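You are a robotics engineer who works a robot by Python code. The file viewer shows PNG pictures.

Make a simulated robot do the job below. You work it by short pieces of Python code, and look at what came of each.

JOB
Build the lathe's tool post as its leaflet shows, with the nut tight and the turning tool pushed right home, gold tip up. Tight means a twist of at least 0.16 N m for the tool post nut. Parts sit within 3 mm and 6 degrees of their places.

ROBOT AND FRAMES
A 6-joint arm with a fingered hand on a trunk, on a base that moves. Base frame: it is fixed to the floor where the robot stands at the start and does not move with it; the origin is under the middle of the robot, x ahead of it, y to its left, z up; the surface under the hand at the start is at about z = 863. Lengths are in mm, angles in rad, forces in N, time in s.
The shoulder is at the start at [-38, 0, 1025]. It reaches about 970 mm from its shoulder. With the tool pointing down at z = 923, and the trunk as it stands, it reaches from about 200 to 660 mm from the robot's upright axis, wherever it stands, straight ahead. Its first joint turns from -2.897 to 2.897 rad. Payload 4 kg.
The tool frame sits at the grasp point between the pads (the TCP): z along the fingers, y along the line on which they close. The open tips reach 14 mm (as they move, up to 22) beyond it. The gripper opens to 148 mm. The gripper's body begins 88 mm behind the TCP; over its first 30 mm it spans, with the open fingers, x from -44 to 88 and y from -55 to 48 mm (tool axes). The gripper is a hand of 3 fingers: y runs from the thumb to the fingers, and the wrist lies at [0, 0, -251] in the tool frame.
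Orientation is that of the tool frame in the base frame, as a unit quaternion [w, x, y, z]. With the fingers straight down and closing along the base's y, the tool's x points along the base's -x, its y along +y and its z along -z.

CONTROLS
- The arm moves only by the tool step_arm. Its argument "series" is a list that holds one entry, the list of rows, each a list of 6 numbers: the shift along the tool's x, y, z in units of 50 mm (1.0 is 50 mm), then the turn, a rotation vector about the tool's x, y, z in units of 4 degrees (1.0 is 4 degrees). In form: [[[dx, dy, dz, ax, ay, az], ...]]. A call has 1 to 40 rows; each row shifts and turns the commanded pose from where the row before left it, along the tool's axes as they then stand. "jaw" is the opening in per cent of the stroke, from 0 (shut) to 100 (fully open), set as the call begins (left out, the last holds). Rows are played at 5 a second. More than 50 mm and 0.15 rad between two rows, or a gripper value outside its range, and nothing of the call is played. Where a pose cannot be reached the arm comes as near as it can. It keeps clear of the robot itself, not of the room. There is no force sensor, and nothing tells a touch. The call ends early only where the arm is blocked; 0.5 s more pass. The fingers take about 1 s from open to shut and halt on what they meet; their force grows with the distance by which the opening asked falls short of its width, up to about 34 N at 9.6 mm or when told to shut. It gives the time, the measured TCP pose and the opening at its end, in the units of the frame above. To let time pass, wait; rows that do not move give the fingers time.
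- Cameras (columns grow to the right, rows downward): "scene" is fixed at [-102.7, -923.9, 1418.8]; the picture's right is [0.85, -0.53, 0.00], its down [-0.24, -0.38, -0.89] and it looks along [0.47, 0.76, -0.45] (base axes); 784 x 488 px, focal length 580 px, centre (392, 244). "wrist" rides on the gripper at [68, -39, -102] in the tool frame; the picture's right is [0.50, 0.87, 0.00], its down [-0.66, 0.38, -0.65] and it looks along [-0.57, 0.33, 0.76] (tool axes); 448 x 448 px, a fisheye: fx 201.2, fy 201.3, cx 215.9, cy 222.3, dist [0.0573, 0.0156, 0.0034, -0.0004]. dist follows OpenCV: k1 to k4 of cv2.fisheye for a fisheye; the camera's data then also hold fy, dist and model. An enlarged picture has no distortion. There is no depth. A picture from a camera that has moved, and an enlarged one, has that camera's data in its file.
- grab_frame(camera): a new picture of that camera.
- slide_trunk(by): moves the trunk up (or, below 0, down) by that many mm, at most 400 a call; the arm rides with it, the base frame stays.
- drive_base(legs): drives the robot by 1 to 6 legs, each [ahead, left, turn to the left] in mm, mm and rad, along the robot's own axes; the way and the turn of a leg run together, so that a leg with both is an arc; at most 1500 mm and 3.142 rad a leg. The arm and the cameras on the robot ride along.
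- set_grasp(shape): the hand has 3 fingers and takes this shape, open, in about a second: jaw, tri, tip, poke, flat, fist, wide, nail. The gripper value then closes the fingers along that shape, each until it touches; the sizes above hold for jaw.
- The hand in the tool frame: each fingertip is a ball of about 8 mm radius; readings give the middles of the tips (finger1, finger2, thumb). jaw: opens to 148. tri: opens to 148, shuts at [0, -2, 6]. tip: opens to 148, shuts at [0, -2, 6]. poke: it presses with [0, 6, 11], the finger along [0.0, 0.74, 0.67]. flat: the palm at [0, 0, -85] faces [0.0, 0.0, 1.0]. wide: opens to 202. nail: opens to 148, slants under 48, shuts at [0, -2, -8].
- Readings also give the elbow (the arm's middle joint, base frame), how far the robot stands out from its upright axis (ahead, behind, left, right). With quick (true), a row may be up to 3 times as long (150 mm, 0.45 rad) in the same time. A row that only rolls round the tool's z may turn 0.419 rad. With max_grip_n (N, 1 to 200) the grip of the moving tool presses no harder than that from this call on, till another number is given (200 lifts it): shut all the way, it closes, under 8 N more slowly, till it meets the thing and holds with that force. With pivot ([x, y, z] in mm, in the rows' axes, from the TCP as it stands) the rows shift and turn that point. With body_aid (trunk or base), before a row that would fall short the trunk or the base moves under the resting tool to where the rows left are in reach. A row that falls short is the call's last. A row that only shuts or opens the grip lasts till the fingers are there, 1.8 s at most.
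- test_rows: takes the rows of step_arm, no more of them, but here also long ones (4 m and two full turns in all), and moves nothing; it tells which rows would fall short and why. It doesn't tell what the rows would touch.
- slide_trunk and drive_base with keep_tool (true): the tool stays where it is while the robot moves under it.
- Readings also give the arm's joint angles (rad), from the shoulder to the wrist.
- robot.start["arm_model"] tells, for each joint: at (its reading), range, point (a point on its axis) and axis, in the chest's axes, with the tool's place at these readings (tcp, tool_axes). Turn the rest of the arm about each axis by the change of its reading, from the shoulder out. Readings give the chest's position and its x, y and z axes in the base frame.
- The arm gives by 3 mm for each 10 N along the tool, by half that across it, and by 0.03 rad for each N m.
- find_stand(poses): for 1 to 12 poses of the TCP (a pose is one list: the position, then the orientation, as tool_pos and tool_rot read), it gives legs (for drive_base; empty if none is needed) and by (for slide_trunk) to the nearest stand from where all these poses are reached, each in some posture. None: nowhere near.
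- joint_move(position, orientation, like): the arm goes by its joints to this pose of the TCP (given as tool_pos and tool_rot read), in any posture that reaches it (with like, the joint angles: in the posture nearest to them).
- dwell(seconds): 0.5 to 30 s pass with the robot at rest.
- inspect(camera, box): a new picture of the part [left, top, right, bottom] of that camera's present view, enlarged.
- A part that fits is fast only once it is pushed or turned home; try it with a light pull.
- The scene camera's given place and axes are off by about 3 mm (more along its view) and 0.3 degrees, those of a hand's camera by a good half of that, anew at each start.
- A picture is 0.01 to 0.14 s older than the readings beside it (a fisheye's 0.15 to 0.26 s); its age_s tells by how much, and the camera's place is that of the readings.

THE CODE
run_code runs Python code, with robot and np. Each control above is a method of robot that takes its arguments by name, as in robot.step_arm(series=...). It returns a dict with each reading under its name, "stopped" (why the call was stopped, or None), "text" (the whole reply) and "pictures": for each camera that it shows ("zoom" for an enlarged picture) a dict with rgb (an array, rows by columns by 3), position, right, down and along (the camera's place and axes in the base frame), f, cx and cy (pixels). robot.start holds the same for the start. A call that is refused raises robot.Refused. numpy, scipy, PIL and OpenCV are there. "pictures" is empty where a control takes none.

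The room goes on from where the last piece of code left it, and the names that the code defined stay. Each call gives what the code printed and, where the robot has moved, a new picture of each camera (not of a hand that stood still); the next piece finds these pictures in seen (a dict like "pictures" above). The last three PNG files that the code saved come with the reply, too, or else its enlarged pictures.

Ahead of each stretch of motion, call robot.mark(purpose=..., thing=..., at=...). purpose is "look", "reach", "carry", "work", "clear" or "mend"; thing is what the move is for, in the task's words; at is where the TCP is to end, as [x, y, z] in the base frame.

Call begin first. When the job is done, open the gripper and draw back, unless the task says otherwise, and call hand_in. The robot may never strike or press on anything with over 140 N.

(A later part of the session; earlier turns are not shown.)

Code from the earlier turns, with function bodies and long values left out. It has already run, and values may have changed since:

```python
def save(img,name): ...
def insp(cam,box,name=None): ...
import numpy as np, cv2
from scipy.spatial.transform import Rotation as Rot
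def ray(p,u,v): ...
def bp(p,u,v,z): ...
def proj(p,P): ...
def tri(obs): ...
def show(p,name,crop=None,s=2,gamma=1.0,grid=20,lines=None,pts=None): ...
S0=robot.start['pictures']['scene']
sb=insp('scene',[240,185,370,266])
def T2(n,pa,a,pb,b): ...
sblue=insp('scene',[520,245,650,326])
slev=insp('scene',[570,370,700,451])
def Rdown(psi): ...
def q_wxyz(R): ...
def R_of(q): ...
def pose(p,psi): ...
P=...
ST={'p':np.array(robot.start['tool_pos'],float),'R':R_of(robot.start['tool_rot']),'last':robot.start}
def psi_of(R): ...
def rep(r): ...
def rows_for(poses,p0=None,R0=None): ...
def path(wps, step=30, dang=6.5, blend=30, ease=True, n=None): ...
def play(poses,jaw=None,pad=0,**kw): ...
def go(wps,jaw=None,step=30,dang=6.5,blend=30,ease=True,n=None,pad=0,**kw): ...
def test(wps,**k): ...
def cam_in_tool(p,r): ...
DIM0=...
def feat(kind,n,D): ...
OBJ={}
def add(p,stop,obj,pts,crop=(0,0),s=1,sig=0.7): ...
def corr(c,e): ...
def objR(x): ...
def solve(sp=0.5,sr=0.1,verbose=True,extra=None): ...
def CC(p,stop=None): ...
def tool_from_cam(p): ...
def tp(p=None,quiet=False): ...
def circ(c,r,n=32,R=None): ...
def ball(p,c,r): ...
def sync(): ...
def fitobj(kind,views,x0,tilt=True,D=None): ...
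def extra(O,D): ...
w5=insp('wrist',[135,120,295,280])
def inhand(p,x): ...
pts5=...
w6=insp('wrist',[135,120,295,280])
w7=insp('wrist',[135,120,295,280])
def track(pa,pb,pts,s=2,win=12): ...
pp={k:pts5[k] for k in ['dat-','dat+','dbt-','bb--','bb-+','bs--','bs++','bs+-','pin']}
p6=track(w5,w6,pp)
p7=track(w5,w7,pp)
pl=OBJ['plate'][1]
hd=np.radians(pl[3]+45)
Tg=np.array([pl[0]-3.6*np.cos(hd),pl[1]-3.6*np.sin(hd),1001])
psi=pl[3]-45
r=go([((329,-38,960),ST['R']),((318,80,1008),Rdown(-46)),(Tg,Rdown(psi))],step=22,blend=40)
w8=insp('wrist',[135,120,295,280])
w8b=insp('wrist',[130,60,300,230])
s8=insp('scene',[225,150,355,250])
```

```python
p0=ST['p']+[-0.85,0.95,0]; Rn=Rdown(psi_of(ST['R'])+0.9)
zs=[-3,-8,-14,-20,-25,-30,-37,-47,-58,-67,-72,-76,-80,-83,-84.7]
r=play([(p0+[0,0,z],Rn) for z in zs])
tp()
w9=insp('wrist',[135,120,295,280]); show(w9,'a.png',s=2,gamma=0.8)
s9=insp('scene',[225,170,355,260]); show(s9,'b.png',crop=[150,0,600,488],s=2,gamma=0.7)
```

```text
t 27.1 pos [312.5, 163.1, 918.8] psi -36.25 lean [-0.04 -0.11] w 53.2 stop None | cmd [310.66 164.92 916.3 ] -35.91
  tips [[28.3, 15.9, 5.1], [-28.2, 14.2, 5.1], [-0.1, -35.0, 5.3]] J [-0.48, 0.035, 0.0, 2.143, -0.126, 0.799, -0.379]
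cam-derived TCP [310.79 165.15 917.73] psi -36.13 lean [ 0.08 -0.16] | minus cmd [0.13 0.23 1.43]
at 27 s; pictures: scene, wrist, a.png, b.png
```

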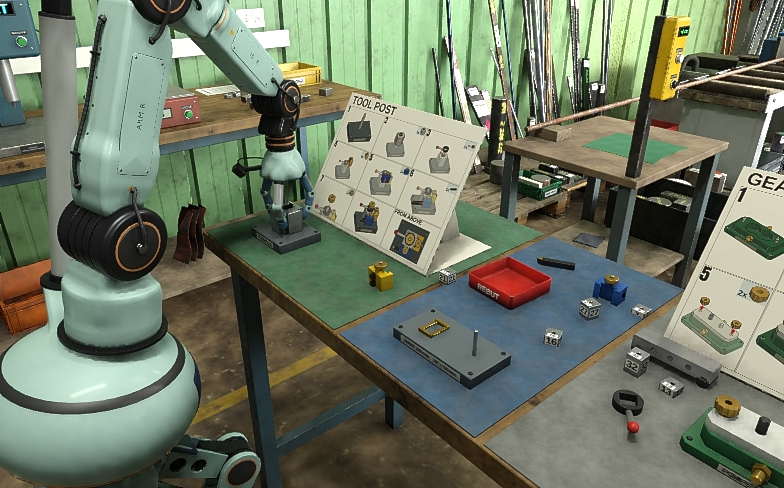

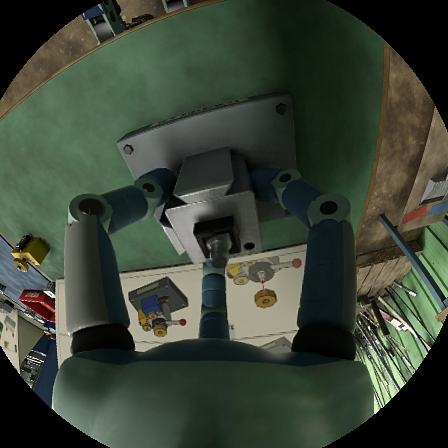

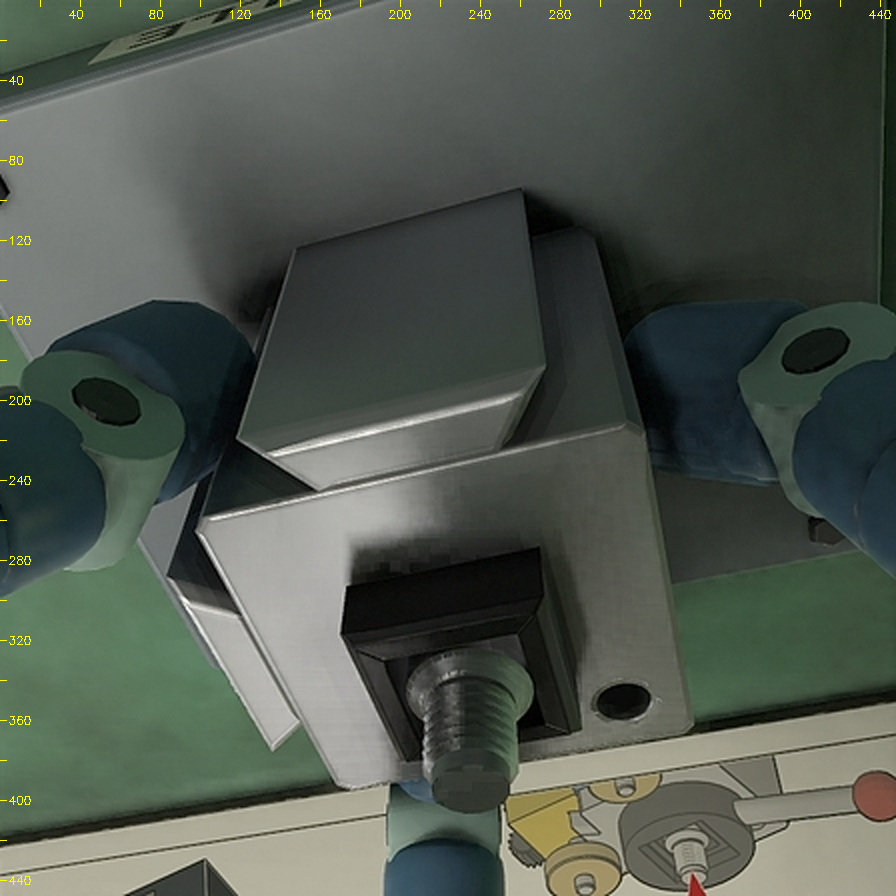

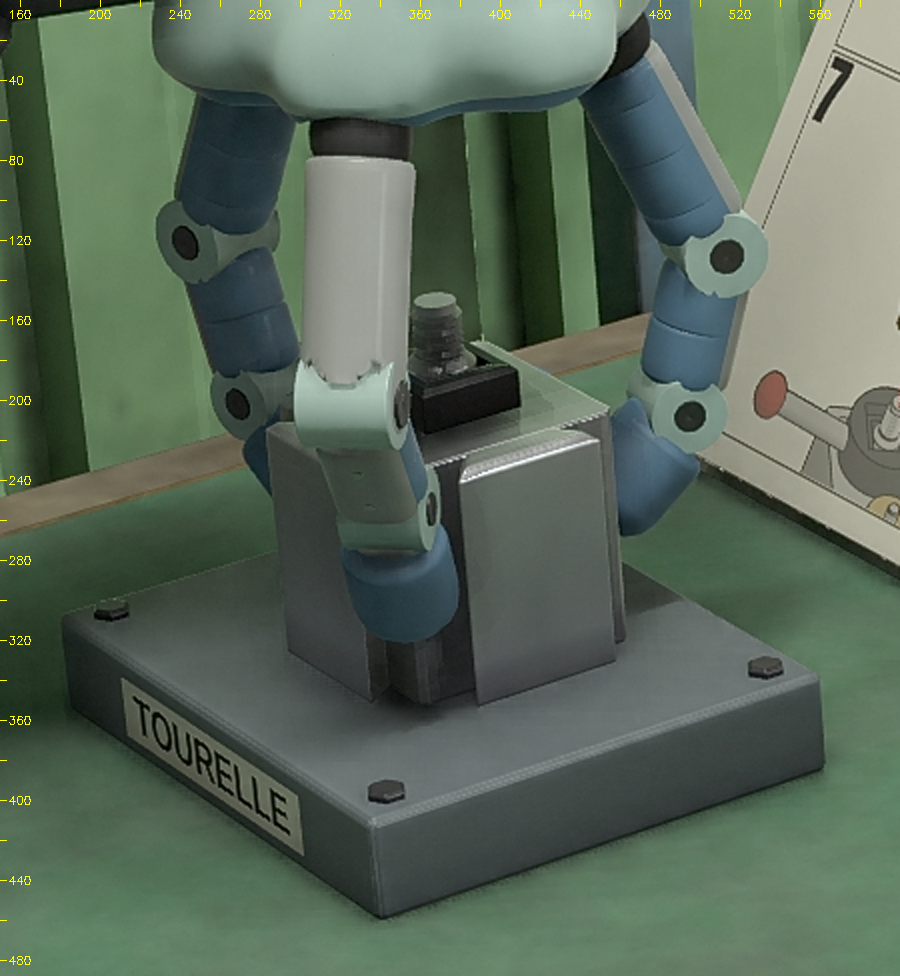

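```python
x9=fitobj('body',[(CC(s9,'S'),{'dbb-':(479,706),'dbb+':(615,660),'dbt-':(459,482),'dbt+':(600,440),'dab-':(371,702),'dab+':(288,651),'bb+-':(521,405),'bb--':(426,433),'bs+-':(519,373)},(150,0),2),(CC(w9),{'dab-':(295,248),'dab+':(521,188),'dat-':(237,438),'dat+':(546,367),'dbt-':(167,577),'dbt+':(272,751),'bb--':(346,587),'bb-+':(540,547),'bs--':(341,636),'bs++':(580,731),'pin':(622,701)},(0,0),2)],[313,166.7,885,8.2])
cs=CC(s9,'S')
pl=OBJ['plate'][1]; Rp=Rot.from_euler('z',pl[3],degrees=True)
def PL(a,b,z): return np.array([pl[0],pl[1],0])+Rp.apply([a,b,0])+[0,0,z]
# plate top from the near corner and the stud's foot in the first picture
c=CC(sb,'S'); 
for z in (884,885,886,887): print(z,bp(c,40+499/2,50+423/2,z))
for poses in (['lever','stud','studhi','yellow','blue','tool','bluemount'],['lever','stud','yellow'],['blue','tool','stud']):
    print(robot.find_stand(poses=[pose(P[k],0) for k in poses])['text'])
sr=insp('scene',[0,180,330,488]); show(sr,'a.png',s=1.5,grid=0,gamma=0.8)
```

```text
fit [312.83 167.14 886.29   8.89  -0.07  -0.46] rms 1.34
884 [315.2  173.14 884.  ]
885 [314.42 171.09 885.  ]
886 [313.64 169.05 886.  ]
887 [312.86 167.   887.  ]
legs: [[150.0, -300.0, 0.0]]
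by: 100.0
legs: [[150.0, -150.0, 0.0]]
by: 0.0
legs: [[225.0, -225.0, 0.0]]
by: -100.0
at 27 s; pictures: scene, wrist, a.png
```

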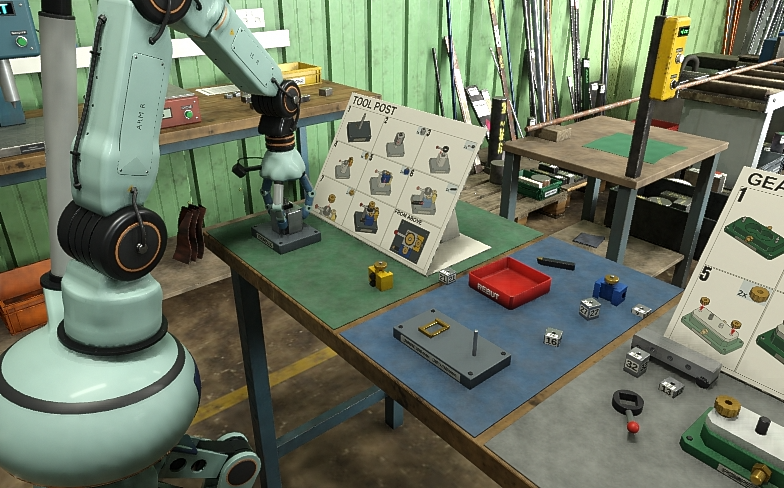

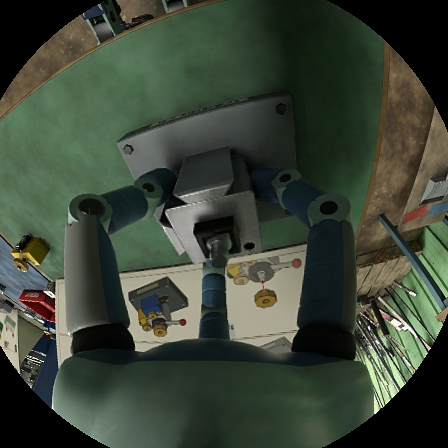

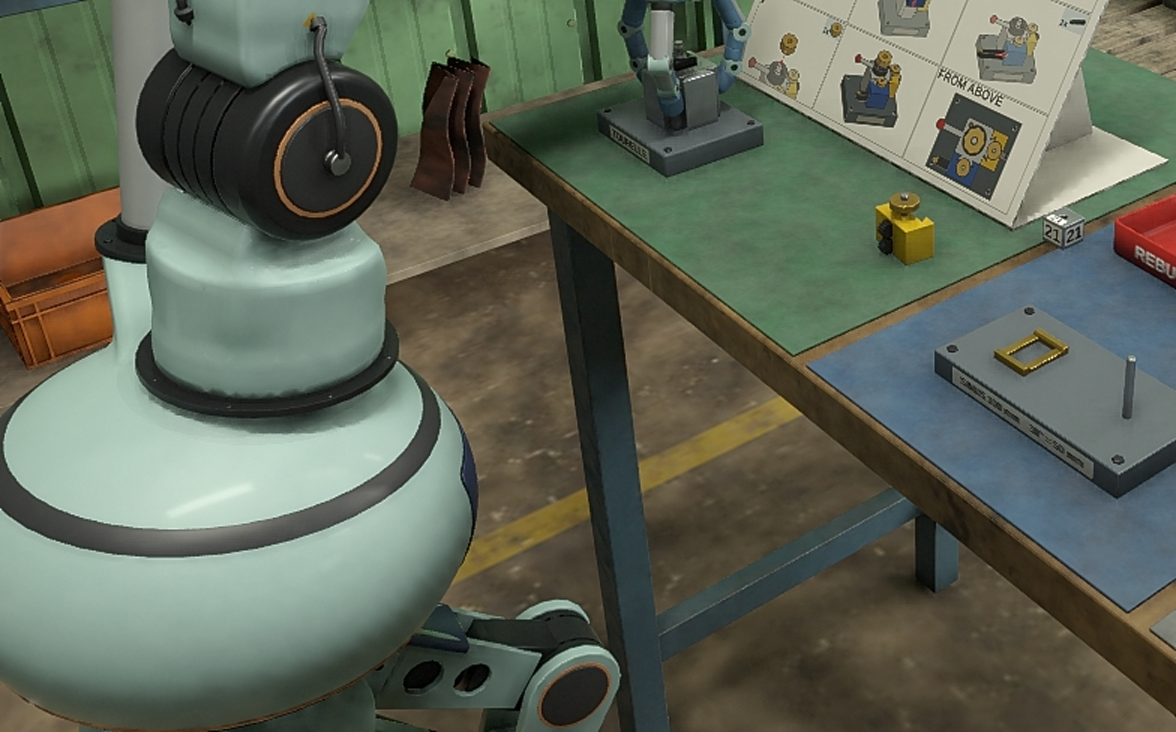

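```python
robot.mark(purpose='clear',thing='tool post body',at=[311,160,1010])
ps=path([((311,165,985),ST['R']),((312,140,1015),Rdown(-28))],step=28,blend=25)
r=play([(ST['p'].copy(),ST['R'])]*2+ps,jaw=50)
w10=insp('wrist',[150,70,330,250]); show(w10,'a.png',s=2,gamma=0.8)
s10=insp('scene',[225,170,355,260]); show(s10,'b.png',crop=[150,100,600,488],s=2,gamma=0.7)
t,R=tp(w10)
```

```text
t 29.8 pos [309.6, 138.3, 1014.2] psi -28.13 lean [-0.11  0.03] w 75.0 stop None | cmd [ 312.  140. 1015.] -28.00
  tips [[39.2, 21.6, 5.1], [-39.1, 21.7, 4.7], [-0.4, -44.7, 6.2]] J [-0.435, -0.131, 0.0, 2.028, -0.087, 1.075, -0.611]
cam-derived TCP [ 310.92  138.6  1013.52] psi -28.18 lean [-0.14  0.12] | minus cmd [-1.08 -1.4  -1.48]
at 30 s; pictures: scene, wrist, a.png, b.png
```

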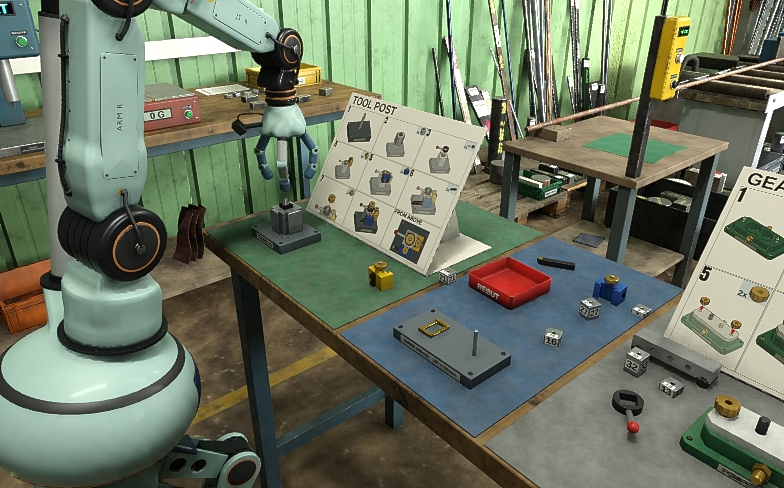

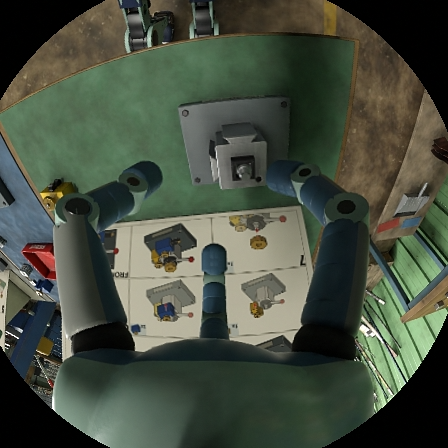

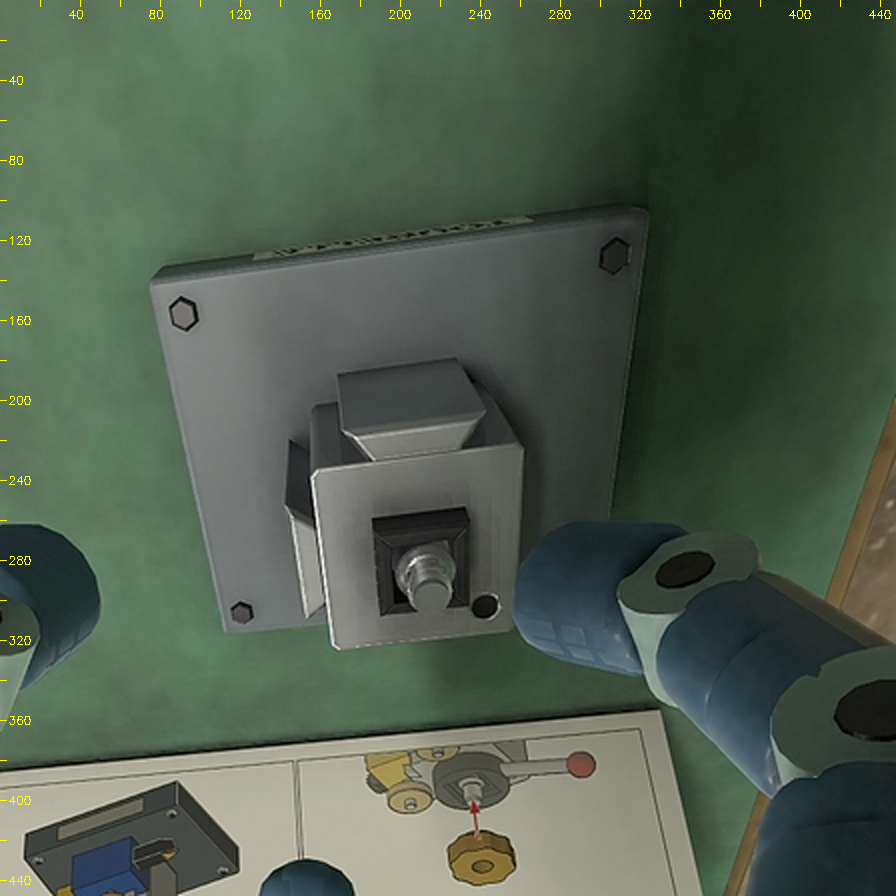

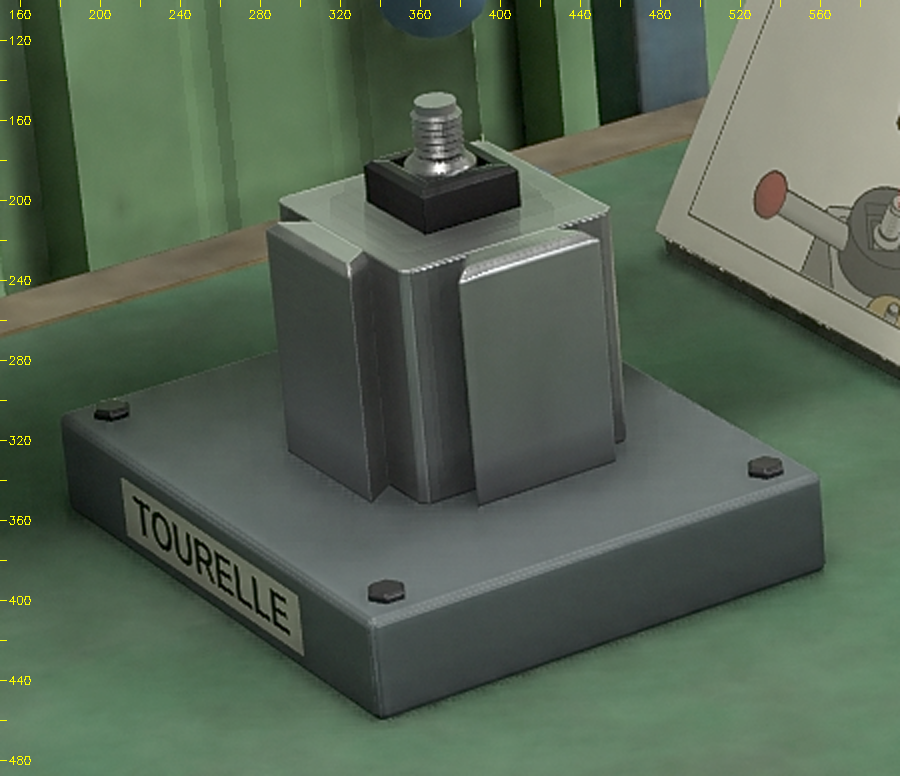

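```python
OBJ['body']=('body',[313,166.8,886.4,8.5])
add(w10,'W10','plate',{'b--':(183,313),'b-+':(615,255),'b+-':(241,613),'stud':(432,596)},s=2)
add(w10,'W10','body',{'dab-':(337,374),'dab+':(457,358),'dat-':(341,428),'dat+':(487,411),'dbb-':(289,439),'dbt-':(286,505),'bb--':(372,519),'bb-+':(467,507),'bs+-':(380,615),'pin':(486,606)},s=2)
add(s10,'S','body',{'dbb-':(479,506),'dbb+':(615,460),'dbt-':(459,282),'dbt+':(599,240),'dab-':(372,502),'dab+':(288,451),'dat-':(349,275),'dat+':(267,231),'bb+-':(521,205),'bb--':(425,233),'bb-+':(367,201),'bs+-':(519,173)},(150,100),2)
add(s10,'S','plate',{'b-+':(111,408),'b--':(386,588),'b+-':(765,465),'stud':(435,100)},(150,100),2)
solve(sp=0.8,sr=0.12,extra=extra,verbose=2)
ZT=OBJ['body0'][1][2]
c=CC(slev,'S')
b1=bp(c,220+241/3,100+229/3,ZT); b2=bp(c,220+518/3,100+278/3,ZT); print('inner bottoms',b1,b2,np.linalg.norm(b1-b2))
for h in (9,10,11,12): print(h,bp(c,220+231/3,100+104/3,ZT+h),bp(c,220+548/3,100+162/3,ZT+h))
a=insp('wrist',[0,190,70,340]); show(a,'a.png',s=2,grid=0,gamma=0.8)
```

```text
cost 62.8 n 157
scene [-0.27 -0.81 -0.18  0.05  0.02 -0.04] mount [ 0.83 -0.81 -0.81 -0.04  0.02  0.11]
  W04 [ 0.57  0.04 -0.44 -0.04 -0.02  0.01]
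  W08 [ 0.06 -0.69  0.42 -0.1   0.01  0.05]
  W10 [ 0.47  0.04 -0.5   0.08  0.01  0.04]
{'bh': 49.92, 'bw': 23.75, 'dd': 30.85, 'dw': 15.84, 'dz': 47.71, 'sw': 10.9, 'sz': 57.5, 'pn': 15.93, 'pa': 42.9, 'pb': 53.81, 'so': 6.56, 'st': 70.55, 'ph': 22.3, 'yl': 23.43, 'yo': 12.78, 'yi': 12.8, 'yh': 29.59, 'ys': 47.4, 'ysl': 11.62, 'ysd': 16.61, 'ysb': 5.85, 'uo': 18.0, 'ui': 13.0}
plate [313.22 166.71 888.59   8.23]
body0 [330.19 -17.91 865.29 -14.33]
yel0 [ 379.81 -113.05  865.29   -0.17]
body1 [333.34 -40.33 865.32 -23.5 ]
body8 [314.34 166.06 970.03   7.33   0.07  -0.34]
body [313.29 166.62 887.41   8.83]
outliers [('S', 'body0', 'bs-+', array([ 0.2, -1.7])), ('S', 'body0', 'pin', array([-1.9,  0.9])), ('W00', 'body0', 'bs--', array([-1.3,  1.9])), ('W00', 'body0', 'bs-+', array([-0.6,  1.3])), ('S', 'body8', 'dbb+', array([1.2, 0.9])), ('S', 'body', 'dat-', array([0.8, 1.8])), ('S', 'body', 'bs+-', array([-0.3, -1.6]))]
inner bottoms [ 499.93 -560.1   865.29] [ 513.41 -574.99  865.29] 20.089259938667972
9 [ 501.15 -556.29  874.29] [ 516.29 -573.51  874.29]
10 [ 500.04 -556.96  875.29] [ 515.16 -574.15  875.29]
11 [ 498.93 -557.64  876.29] [ 514.02 -574.79  876.29]
12 [ 497.82 -558.31  877.29] [ 512.89 -575.44  877.29]
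at 30 s; pictures: a.png
```

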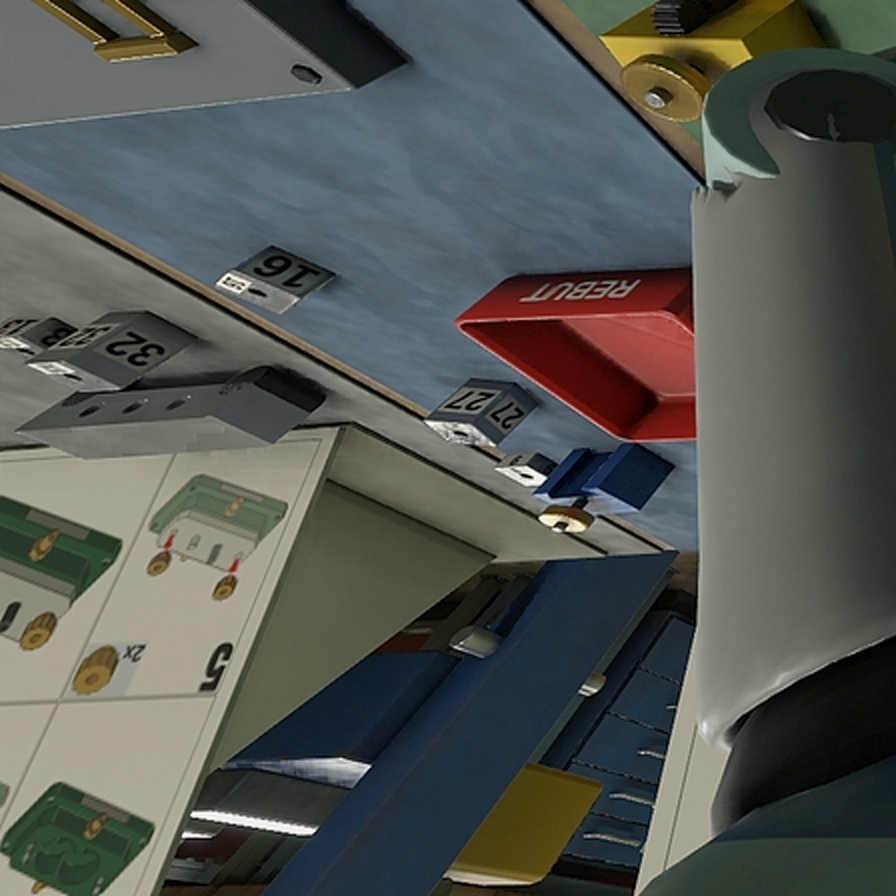

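```python
robot.mark(purpose='reach',thing='lever',at=[497.7,-574,880])
r=robot.drive_base(legs=[[100,-255,0]]); print(r['text'])
t,R=tp(); print(r['tool_pos'])
```

```text
t: 32.9
tool_pos: [409.9, -113.6, 1014.1]
tool_rot: [-0.001, 0.24, 0.971, 0.0]
gripper_width: 75.0
shape: jaw
fingertips: [[39.2, 21.6, 5.1], [-39.1, 21.7, 4.7], [-0.4, -44.7, 6.2]]
joint angles: [-0.436, -0.129, 0.0, 2.028, -0.087, 1.075, -0.609]
elbow: [124.8, -260.2, 1397.1]
trunk travel left (down, up): [-175.0, 142.0]
robot x, y, heading: [101.9, -253.7, 0.009]
stands out: [388.0, 313.0, 359.0, 260.0]
chest position: [32.9, -254.7, 1030.5]
chest axes: [[0.9822, 0.0069, -0.1875], [-0.0069, 1.0, 0.0002], [0.1875, 0.0011, 0.9823]]
cam-derived TCP [ 409.76 -112.97 1014.11] psi -27.78 lean [-0.22  0.11] | minus cmd [  97.76 -252.97   -0.89]
[409.9, -113.6, 1014.1]
at 33 s; pictures: scene, wrist
```

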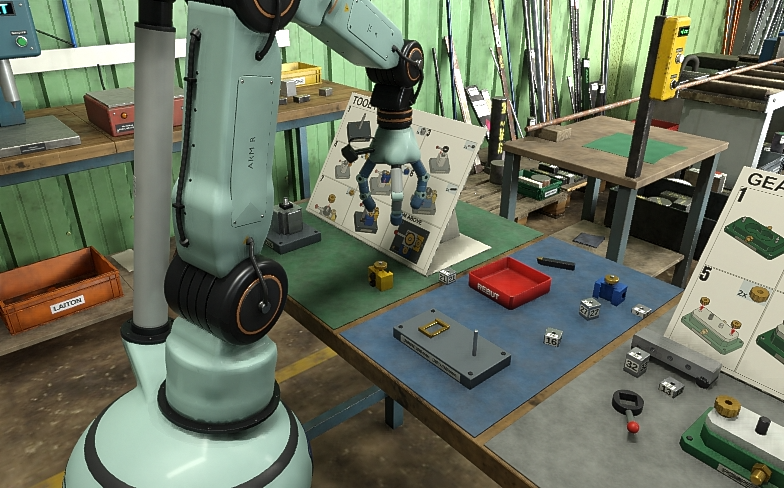

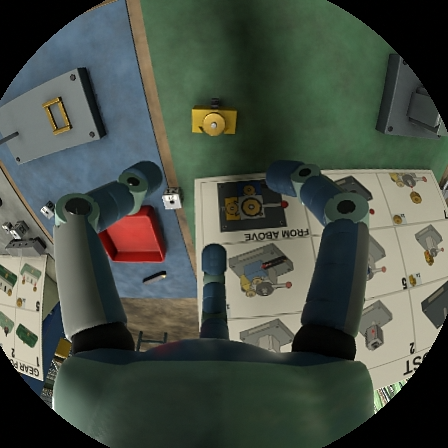

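```python
w11=insp('wrist',[180,85,250,155])
ST['p']=np.array([409.8,-113.2,1014.1]); ST['R']=Rdown(-27.6)
wp=[((470,-420,1020),Rdown(-85)),((497.7,-574,1000),Rdown(-109))]
test(wp,step=36)
r=go(wp,jaw=44,step=36,blend=80)
t,R=tp()
w12=insp('wrist',[170,80,270,180]); show(w12,'a.png',s=2,gamma=0.8)
w12b=insp('wrist',[100,130,340,350]); show(w12b,'b.png',s=2,gamma=0.8)
show(w11,'c.png',s=2,gamma=0.8)
```

```text
every row is in reach
fingertips at the last pose, as now bent (base frame): [[531.0, -544.0, 994.0], [506.0, -617.0, 994.0], [455.0, -559.0, 993.0]]
t 36.6 pos [497.2, -573.5, 1000.1] psi -108.96 lean [0. 0.] w 64.7 stop None | cmd [ 497.7 -574.  1000. ] -109.00
  tips [[35.8, 19.8, 5.7], [-35.0, 19.6, 5.4], [0.3, -40.1, 5.5]] J [0.702, 0.323, 0.0, 1.475, 0.133, 1.204, -0.405]
cam-derived TCP [ 495.55 -573.61  999.45] psi -108.95 lean [0.01 0.19] | minus cmd [-2.15  0.39 -0.55]
at 37 s; pictures: scene, wrist, a.png, b.png, c.png
```

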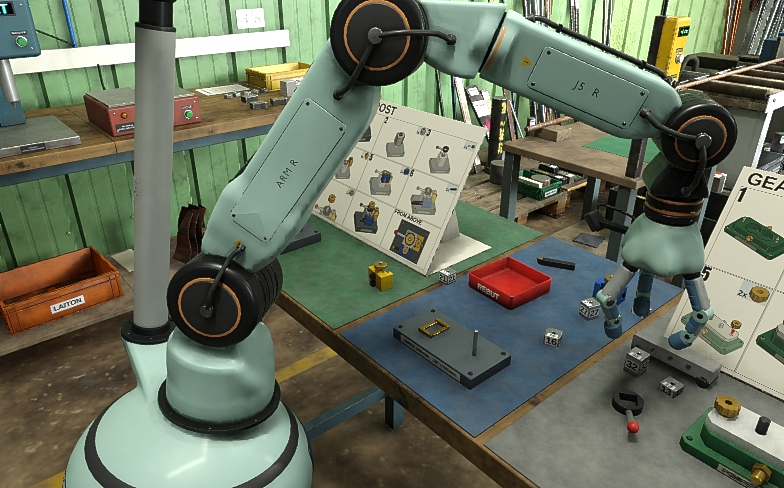

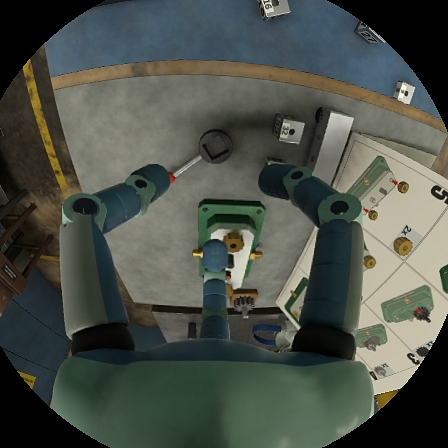

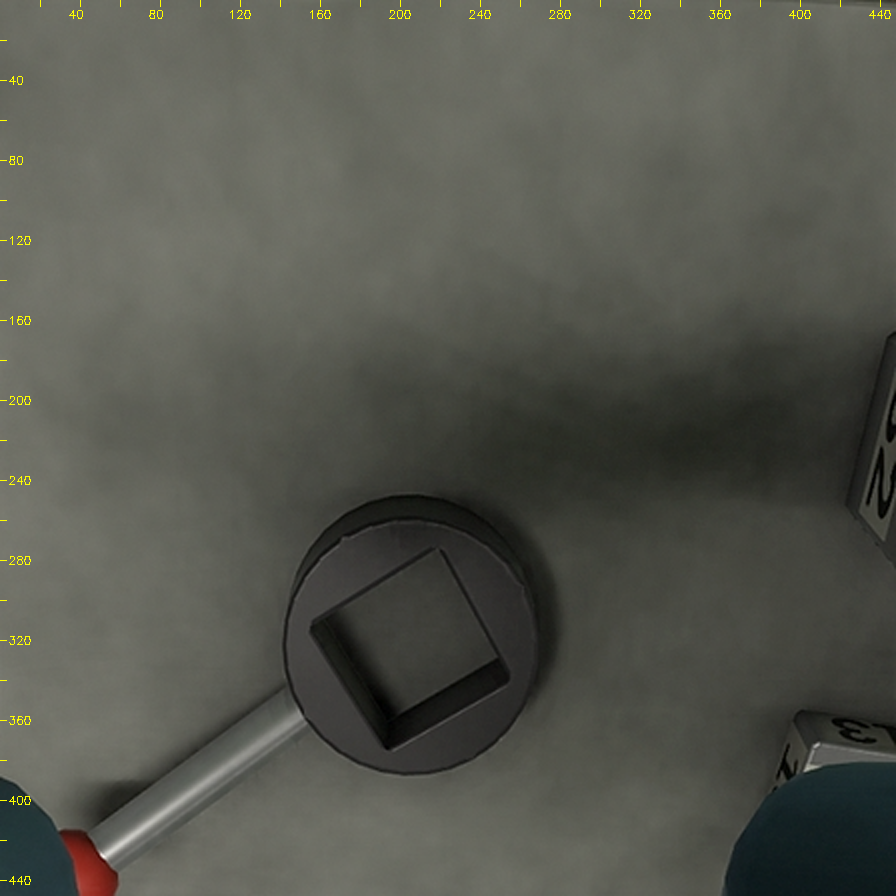

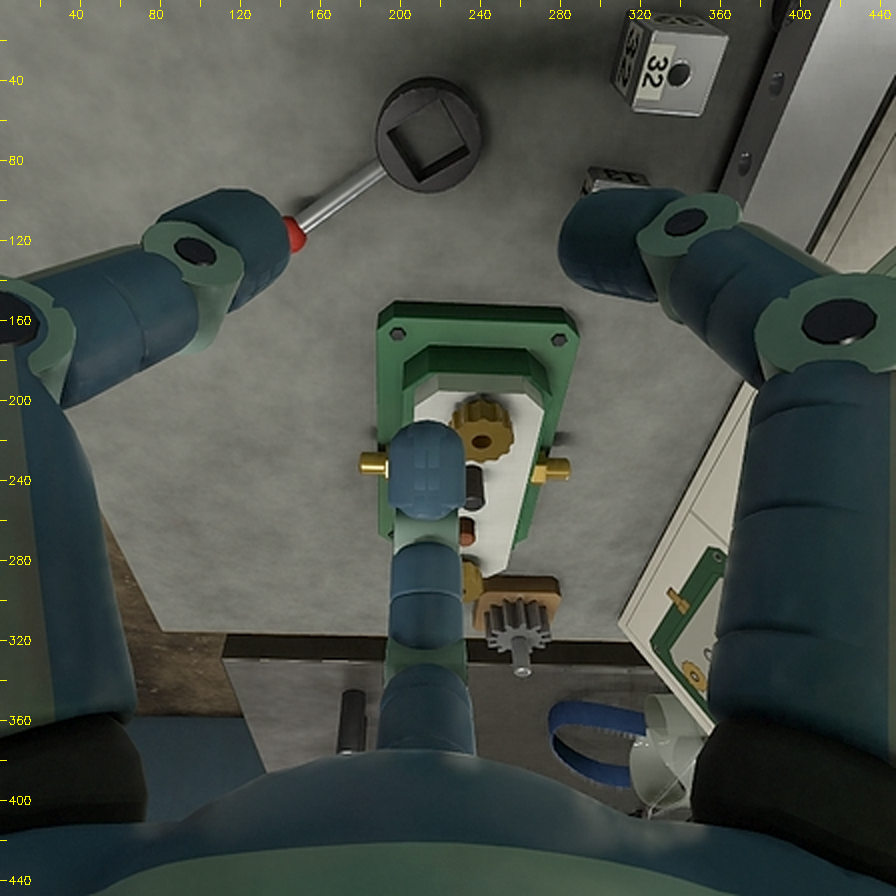

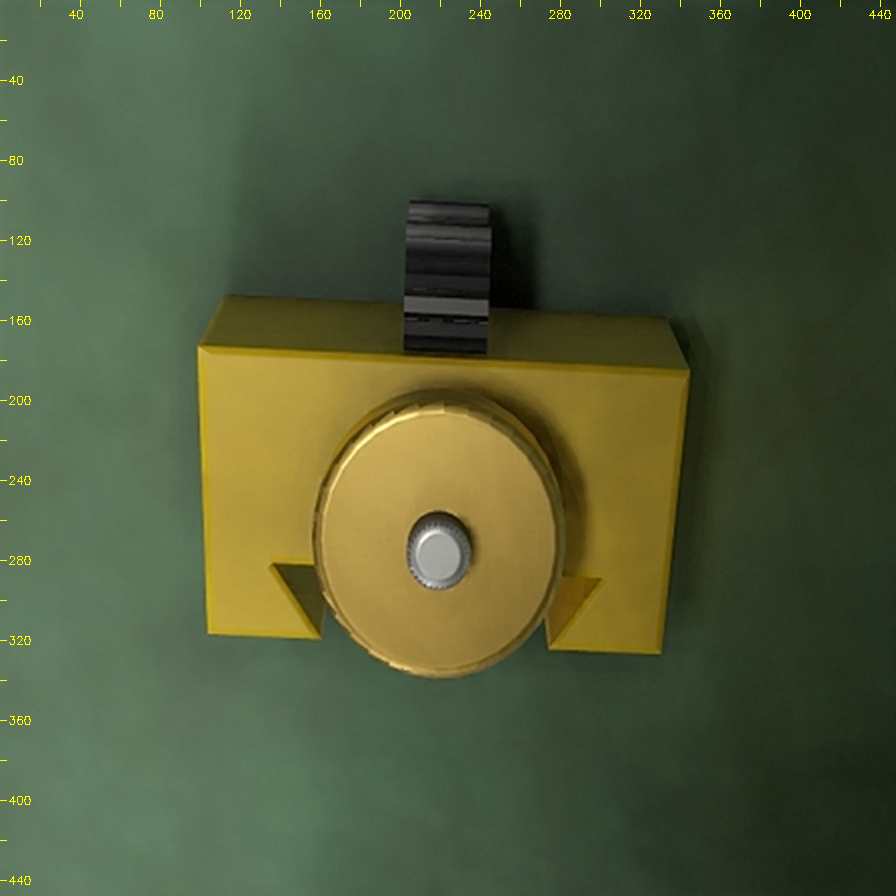

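```python
W12=robot.grab_frame(camera='wrist')['pictures']['wrist']
a=insp('wrist',[190,255,280,345]); show(a,'a.png',s=2,grid=0,gamma=0.8)
b=insp('wrist',[290,20,440,190]); show(b,'b.png',s=2,grid=0,gamma=0.8)
def ortho(p,x0=120,x1=960,y0=-1100,y1=450,res=1.5,z=866):
    ys=np.arange(y1,y0,-res); xs=np.arange(x1,x0,-res); Y,X=np.meshgrid(ys,xs)
    Pn=np.stack([X.ravel(),Y.ravel(),np.full(X.size,z)],1); q=proj(p,Pn).astype(np.float32)-0.5
    return cv2.remap(p['rgb'],q[:,0].reshape(X.shape),q[:,1].reshape(X.shape),cv2.INTER_LINEAR)
save(np.vstack([ortho(S0),ortho(W12)]),'c.png')
```

```text
at 37 s; pictures: a.png, b.png, c.png
```

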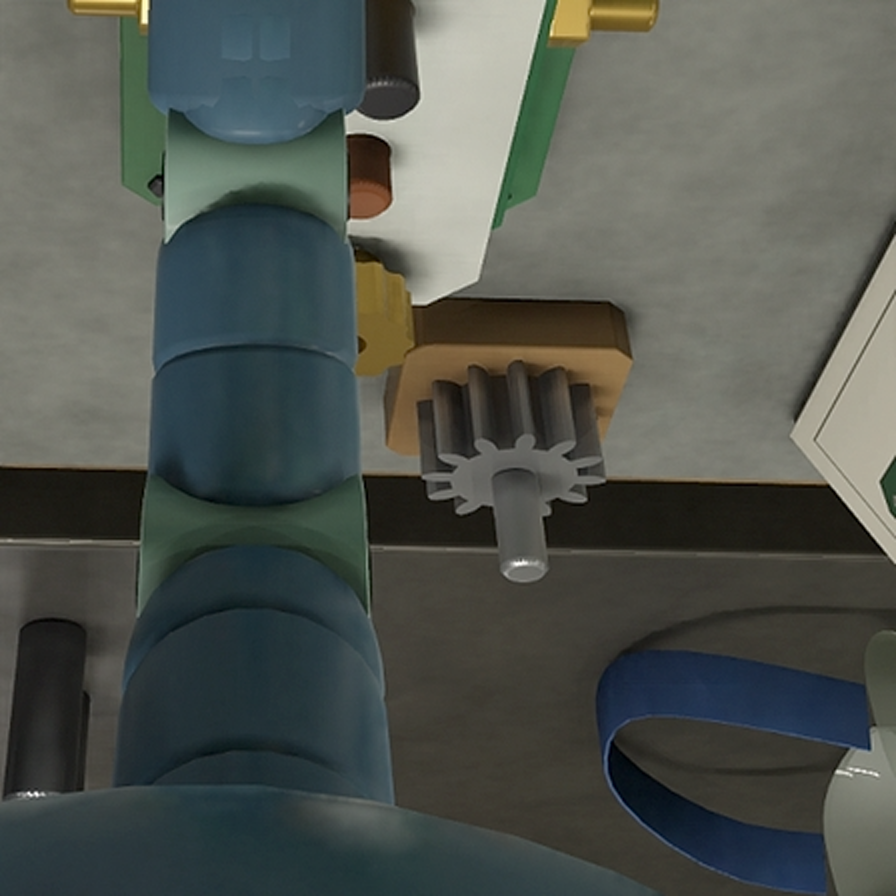

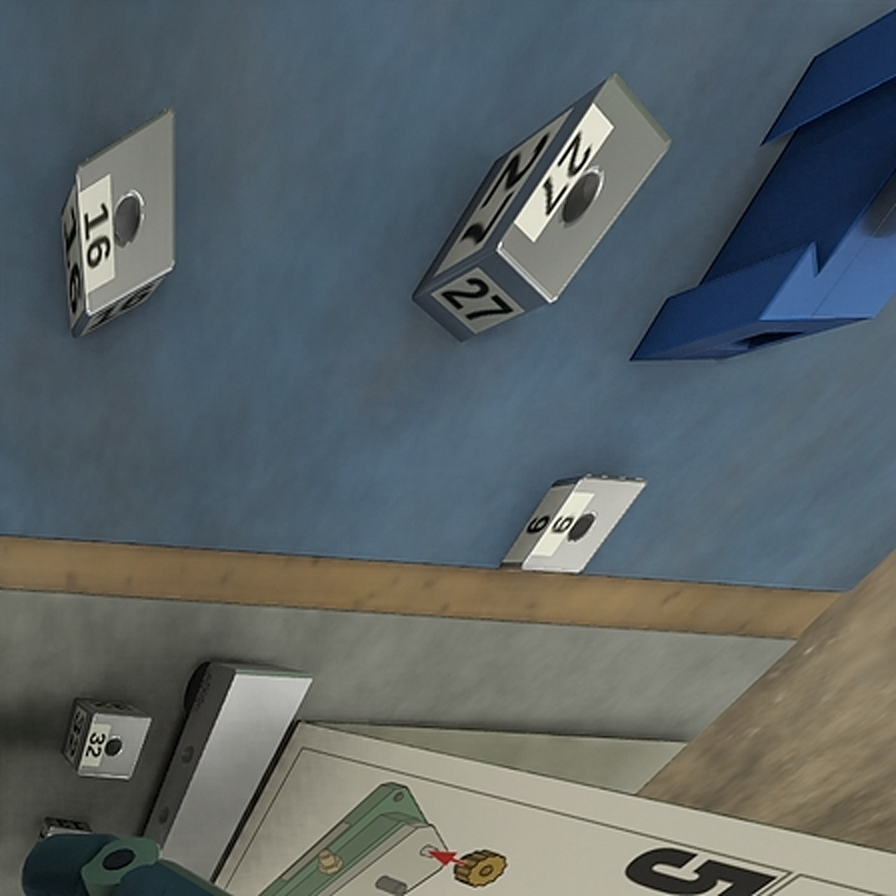

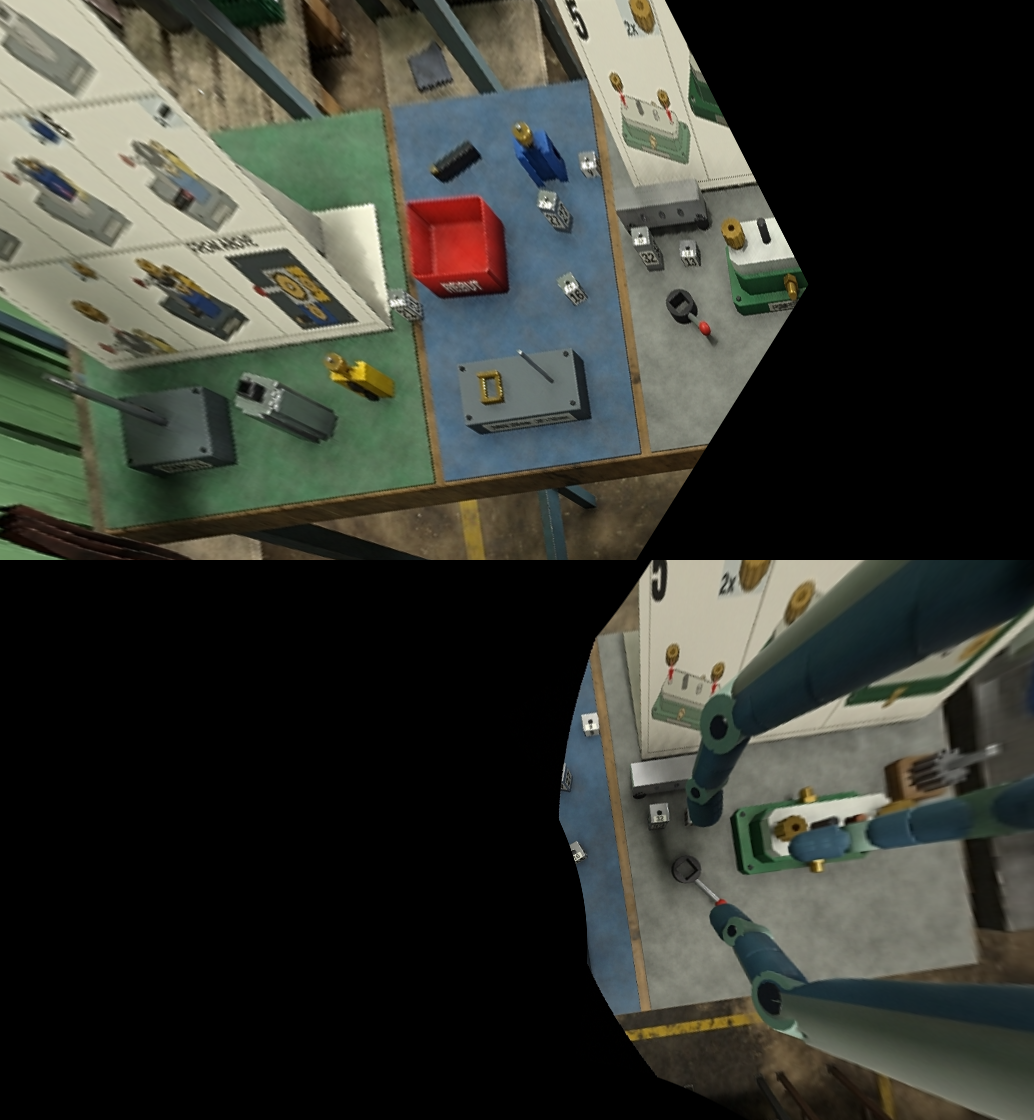

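```python
a=insp('scene',[490,100,740,250]); show(a,'a.png',s=1.4,grid=0,gamma=0.8)
b=insp('scene',[420,190,590,300]); show(b,'b.png',s=1.4,grid=0,gamma=0.8)
c=insp('scene',[0,50,340,170]); show(c,'c.png',s=1.4,grid=0,gamma=0.8)
```

```text
at 37 s; pictures: a.png, b.png, c.png
```

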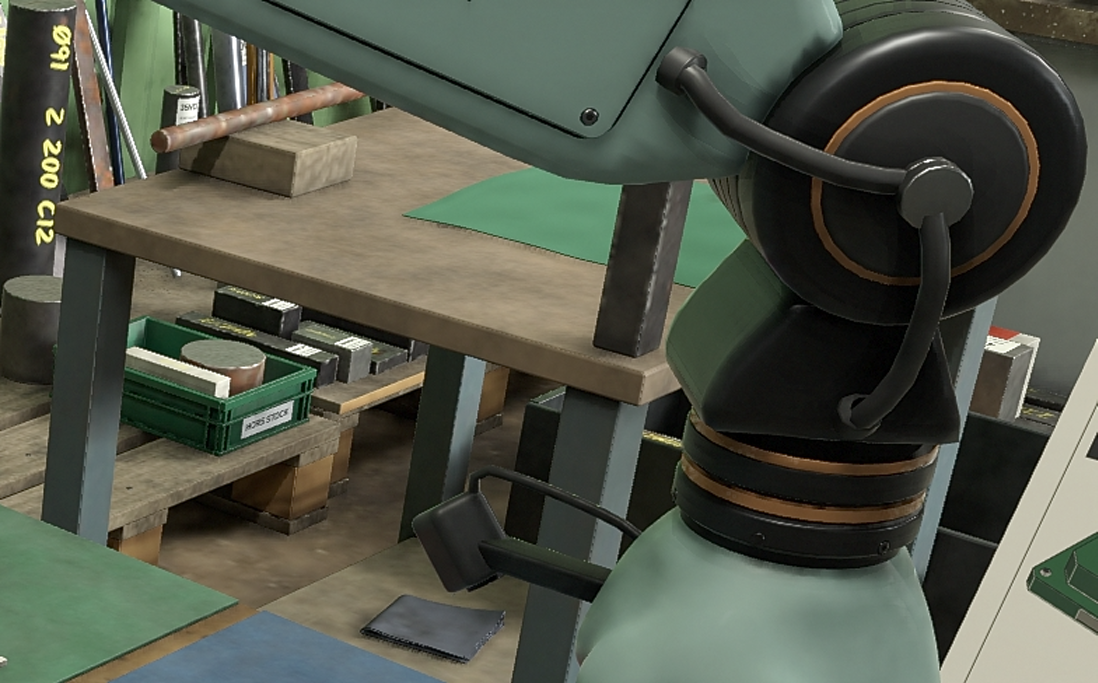

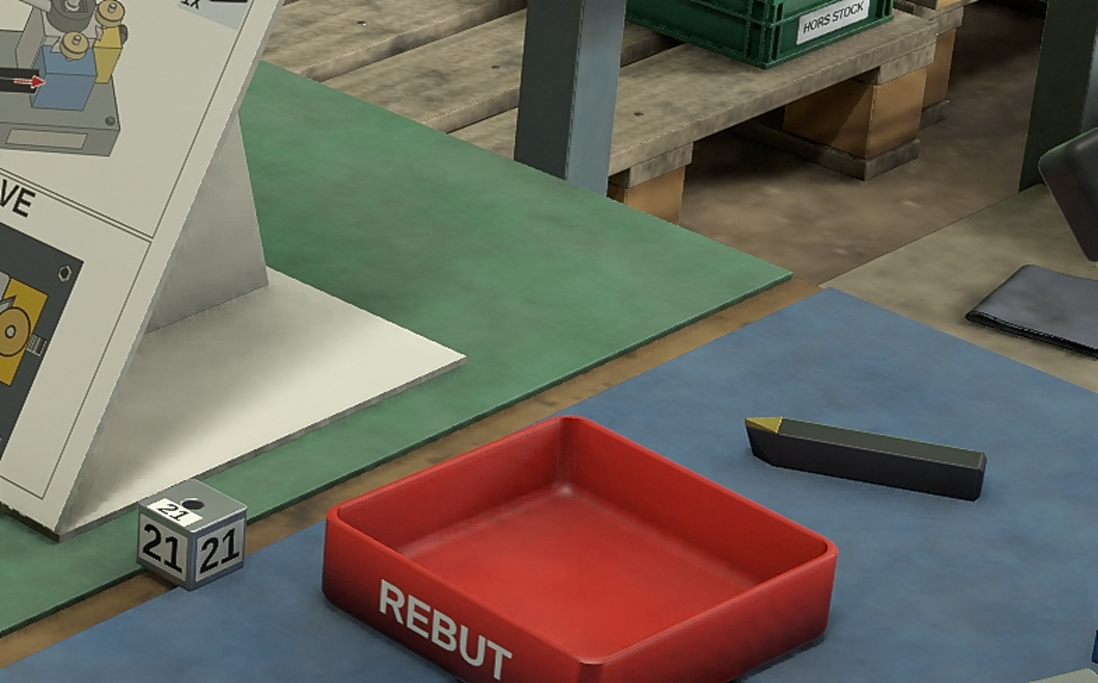

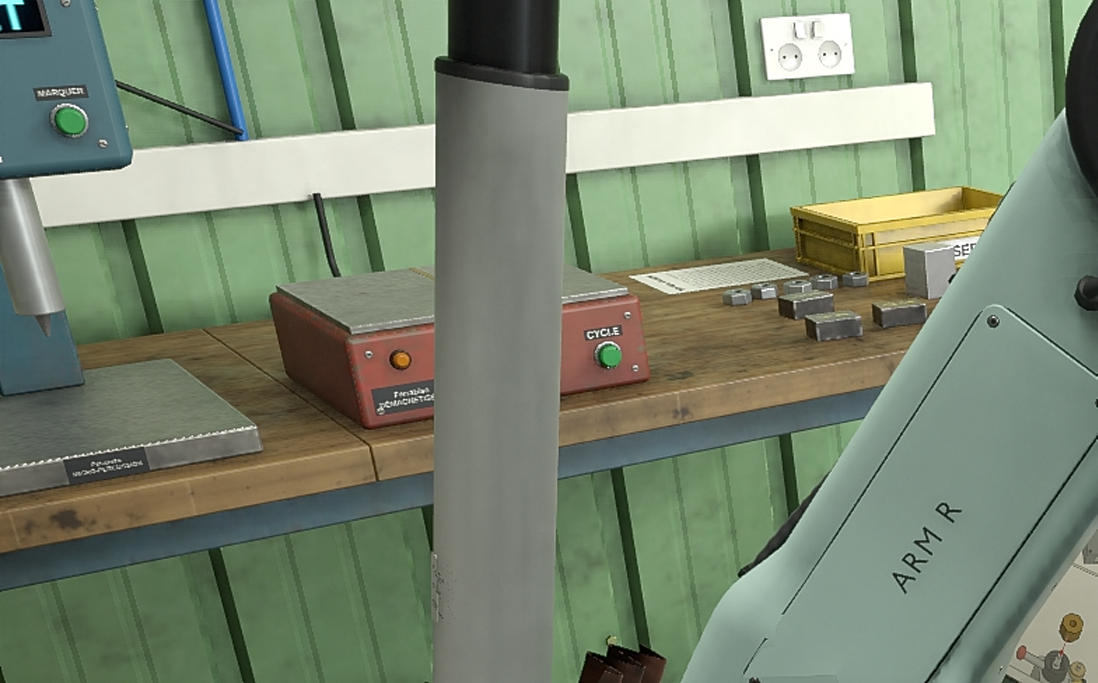

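```python
DIM0.update(lq=11.6,lh=11,lbx=65,lbz=20)
_feat0=feat
def feat(kind,n,D):
    s={'+':1,'-':-1}
    if kind=='lever':
        if n=='ball': return (D['lbx'],0,D['lbz'])
        return (s[n[1]]*D['lq'],s[n[2]]*D['lq'],D['lh'])
    return _feat0(kind,n,D)
OBJ['lev0']=('lever',[497.7,-574,865.3,221])
add(w12,'W12','lev0',{'q++':(388,751),'q+-':(309,626),'q--':(438,547),'q-+':(511,679)},s=2)
add(slev,'S','lev0',{'q--':(229,103),'q-+':(550,161),'q++':(578,360),'q+-':(243,301),'ball':(483,737)},(220,100),3,sig=1)
add(w11,'W11','yel0',{'ot-':(198,346),'ot+':(690,369),'it-':(207,634),'it+':(661,655),'lt-':(322,639),'lt+':(548,650),'st-':(271,563),'st+':(602,578),'ob-':(225,294),'ob+':(665,317),'screw':(438,553)},s=2)
add(sblue,'S','blue0',{'it-':(125,262),'it+':(721,498),'ot+':(919,349),'ot-':(330,117),'lt-':(270,320),'lt+':(568,436),'st-':(259,258),'st+':(677,422),'ib-':(66,598),'ib+':(652,842),'ob+':(848,687),'lb-':(207,657),'lb+':(502,779),'screw':(541,102)},(420,160),4)
OBJ['blue0']=('blue',[699.8,-374.1,865.3,191.7])
def extra(O,D): return [(O['body0'][2]-O[k][2])/0.1 for k in ('yel0','body1','lev0','blue0')]
solve(sp=0.8,sr=0.12,extra=extra,verbose=2)
t,R=tool_from_cam(w12); x=fitobj('lever',[(CC(w12),{'q++':(388,751),'q+-':(309,626),'q--':(438,547),'q-+':(511,679)},(0,0),2)],OBJ['lev0'][1][:4],tilt=False)
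print(t,ST['p'])
```

```text
cost 74.5 n 191
scene [-0.61 -0.09 -2.15  0.06  0.06  0.02] mount [ 0.93 -0.59 -0.71 -0.02 -0.02  0.14]
  W10 [ 0.37  0.02 -0.52  0.08  0.01  0.04]
  W11 [ 0.88  0.15  0.32  0.    0.03 -0.04]
  W12 [ 0.08  0.05 -0.16  0.   -0.    0.01]
{'bh': 49.98, 'bw': 23.75, 'dd': 30.91, 'dw': 15.87, 'dz': 47.78, 'sw': 10.92, 'sz': 57.58, 'pn': 15.96, 'pa': 42.96, 'pb': 53.89, 'so': 6.6, 'st': 70.65, 'ph': 22.3, 'yl': 23.45, 'yo': 12.78, 'yi': 12.87, 'yh': 29.51, 'ys': 47.4, 'ysl': 11.71, 'ysd': 16.66, 'ysb': 5.84, 'uo': 17.68, 'ui': 12.98, 'lq': 11.56, 'lh': 11.27, 'lbx': 64.28, 'lbz': 19.93}
plate [313.56 166.61 888.28   8.15]
body0 [330.33 -18.31 864.87 -14.4 ]
yel0 [ 379.89 -113.69  864.9    -0.34]
body1 [333.45 -40.79 864.9  -23.58]
body8 [314.71 165.98 969.84   7.26   0.06  -0.32]
body [313.63 166.53 887.1    8.74]
lev0 [ 497.14 -575.56  864.87  221.48]
blue0 [ 700.85 -375.32  864.87  191.73]
outliers [('S', 'body0', 'bs-+', array([ 0.2, -1.7])), ('S', 'body0', 'pin', array([-1.9,  0.8])), ('W00', 'body0', 'bs--', array([-1.3,  1.9])), ('W00', 'body0', 'bs-+', array([-0.6,  1.3])), ('S', 'body1', 'bs--', array([-0.9,  1.1])), ('S', 'body8', 'dbb+', array([1.2, 0.9])), ('S', 'body', 'dat-', array([0.7, 1.9])), ('S', 'body', 'bs+-', array([-0.3, -1.6]))]
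fit [ 497.12 -575.88  864.09  221.65] rms 0.32
[ 495.55 -573.61  999.45] [ 497.7 -574.  1000. ]
at 37 s; pictures: none, as the robot has not moved
```

```python
d=np.array([497.1,-575.8,880.0])-np.array([495.8,-573.6,999.4])
go([(ST['p']+d,Rdown(-108.5))],step=24)
tp()
r=play([],jaw=21,pad=1)
w13=insp('wrist',[160,140,270,250]); show(w13,'a.png',s=2,gamma=0.7)
s13=insp('scene',[570,350,700,445]); show(s13,'b.png',s=1.4,gamma=0.8,grid=0)
w13b=insp('wrist',[170,240,290,345]); show(w13b,'c.png',s=2,gamma=0.8,grid=0)
```

```text
t 38.4 pos [498.3, -575.4, 879.0] psi -108.80 lean [-0.07  0.09] w 64.7 stop None | cmd [ 499.  -576.2  880.6] -108.50
  tips [[35.8, 19.8, 5.7], [-35.0, 19.6, 5.4], [0.3, -40.1, 5.5]] J [0.674, 0.457, 0.0, 1.621, 0.148, 0.922, -0.421]
cam-derived TCP [ 497.64 -574.36  877.9 ] psi -108.81 lean [-0.04  0.14] | minus cmd [-1.36  1.84 -2.7 ]
t 39.5 pos [498.4, -575.5, 878.9] psi -108.80 lean [0. 0.] w 36.3 stop None | cmd [ 499.  -576.2  880.6] -108.50
  tips [[21.9, 14.4, 5.0], [-22.5, 12.7, 5.3], [0.1, -23.1, 4.0]] J [0.674, 0.457, 0.0, 1.621, 0.15, 0.922, -0.421]
at 40 s; pictures: scene, wrist, a.png, b.png, c.png
```

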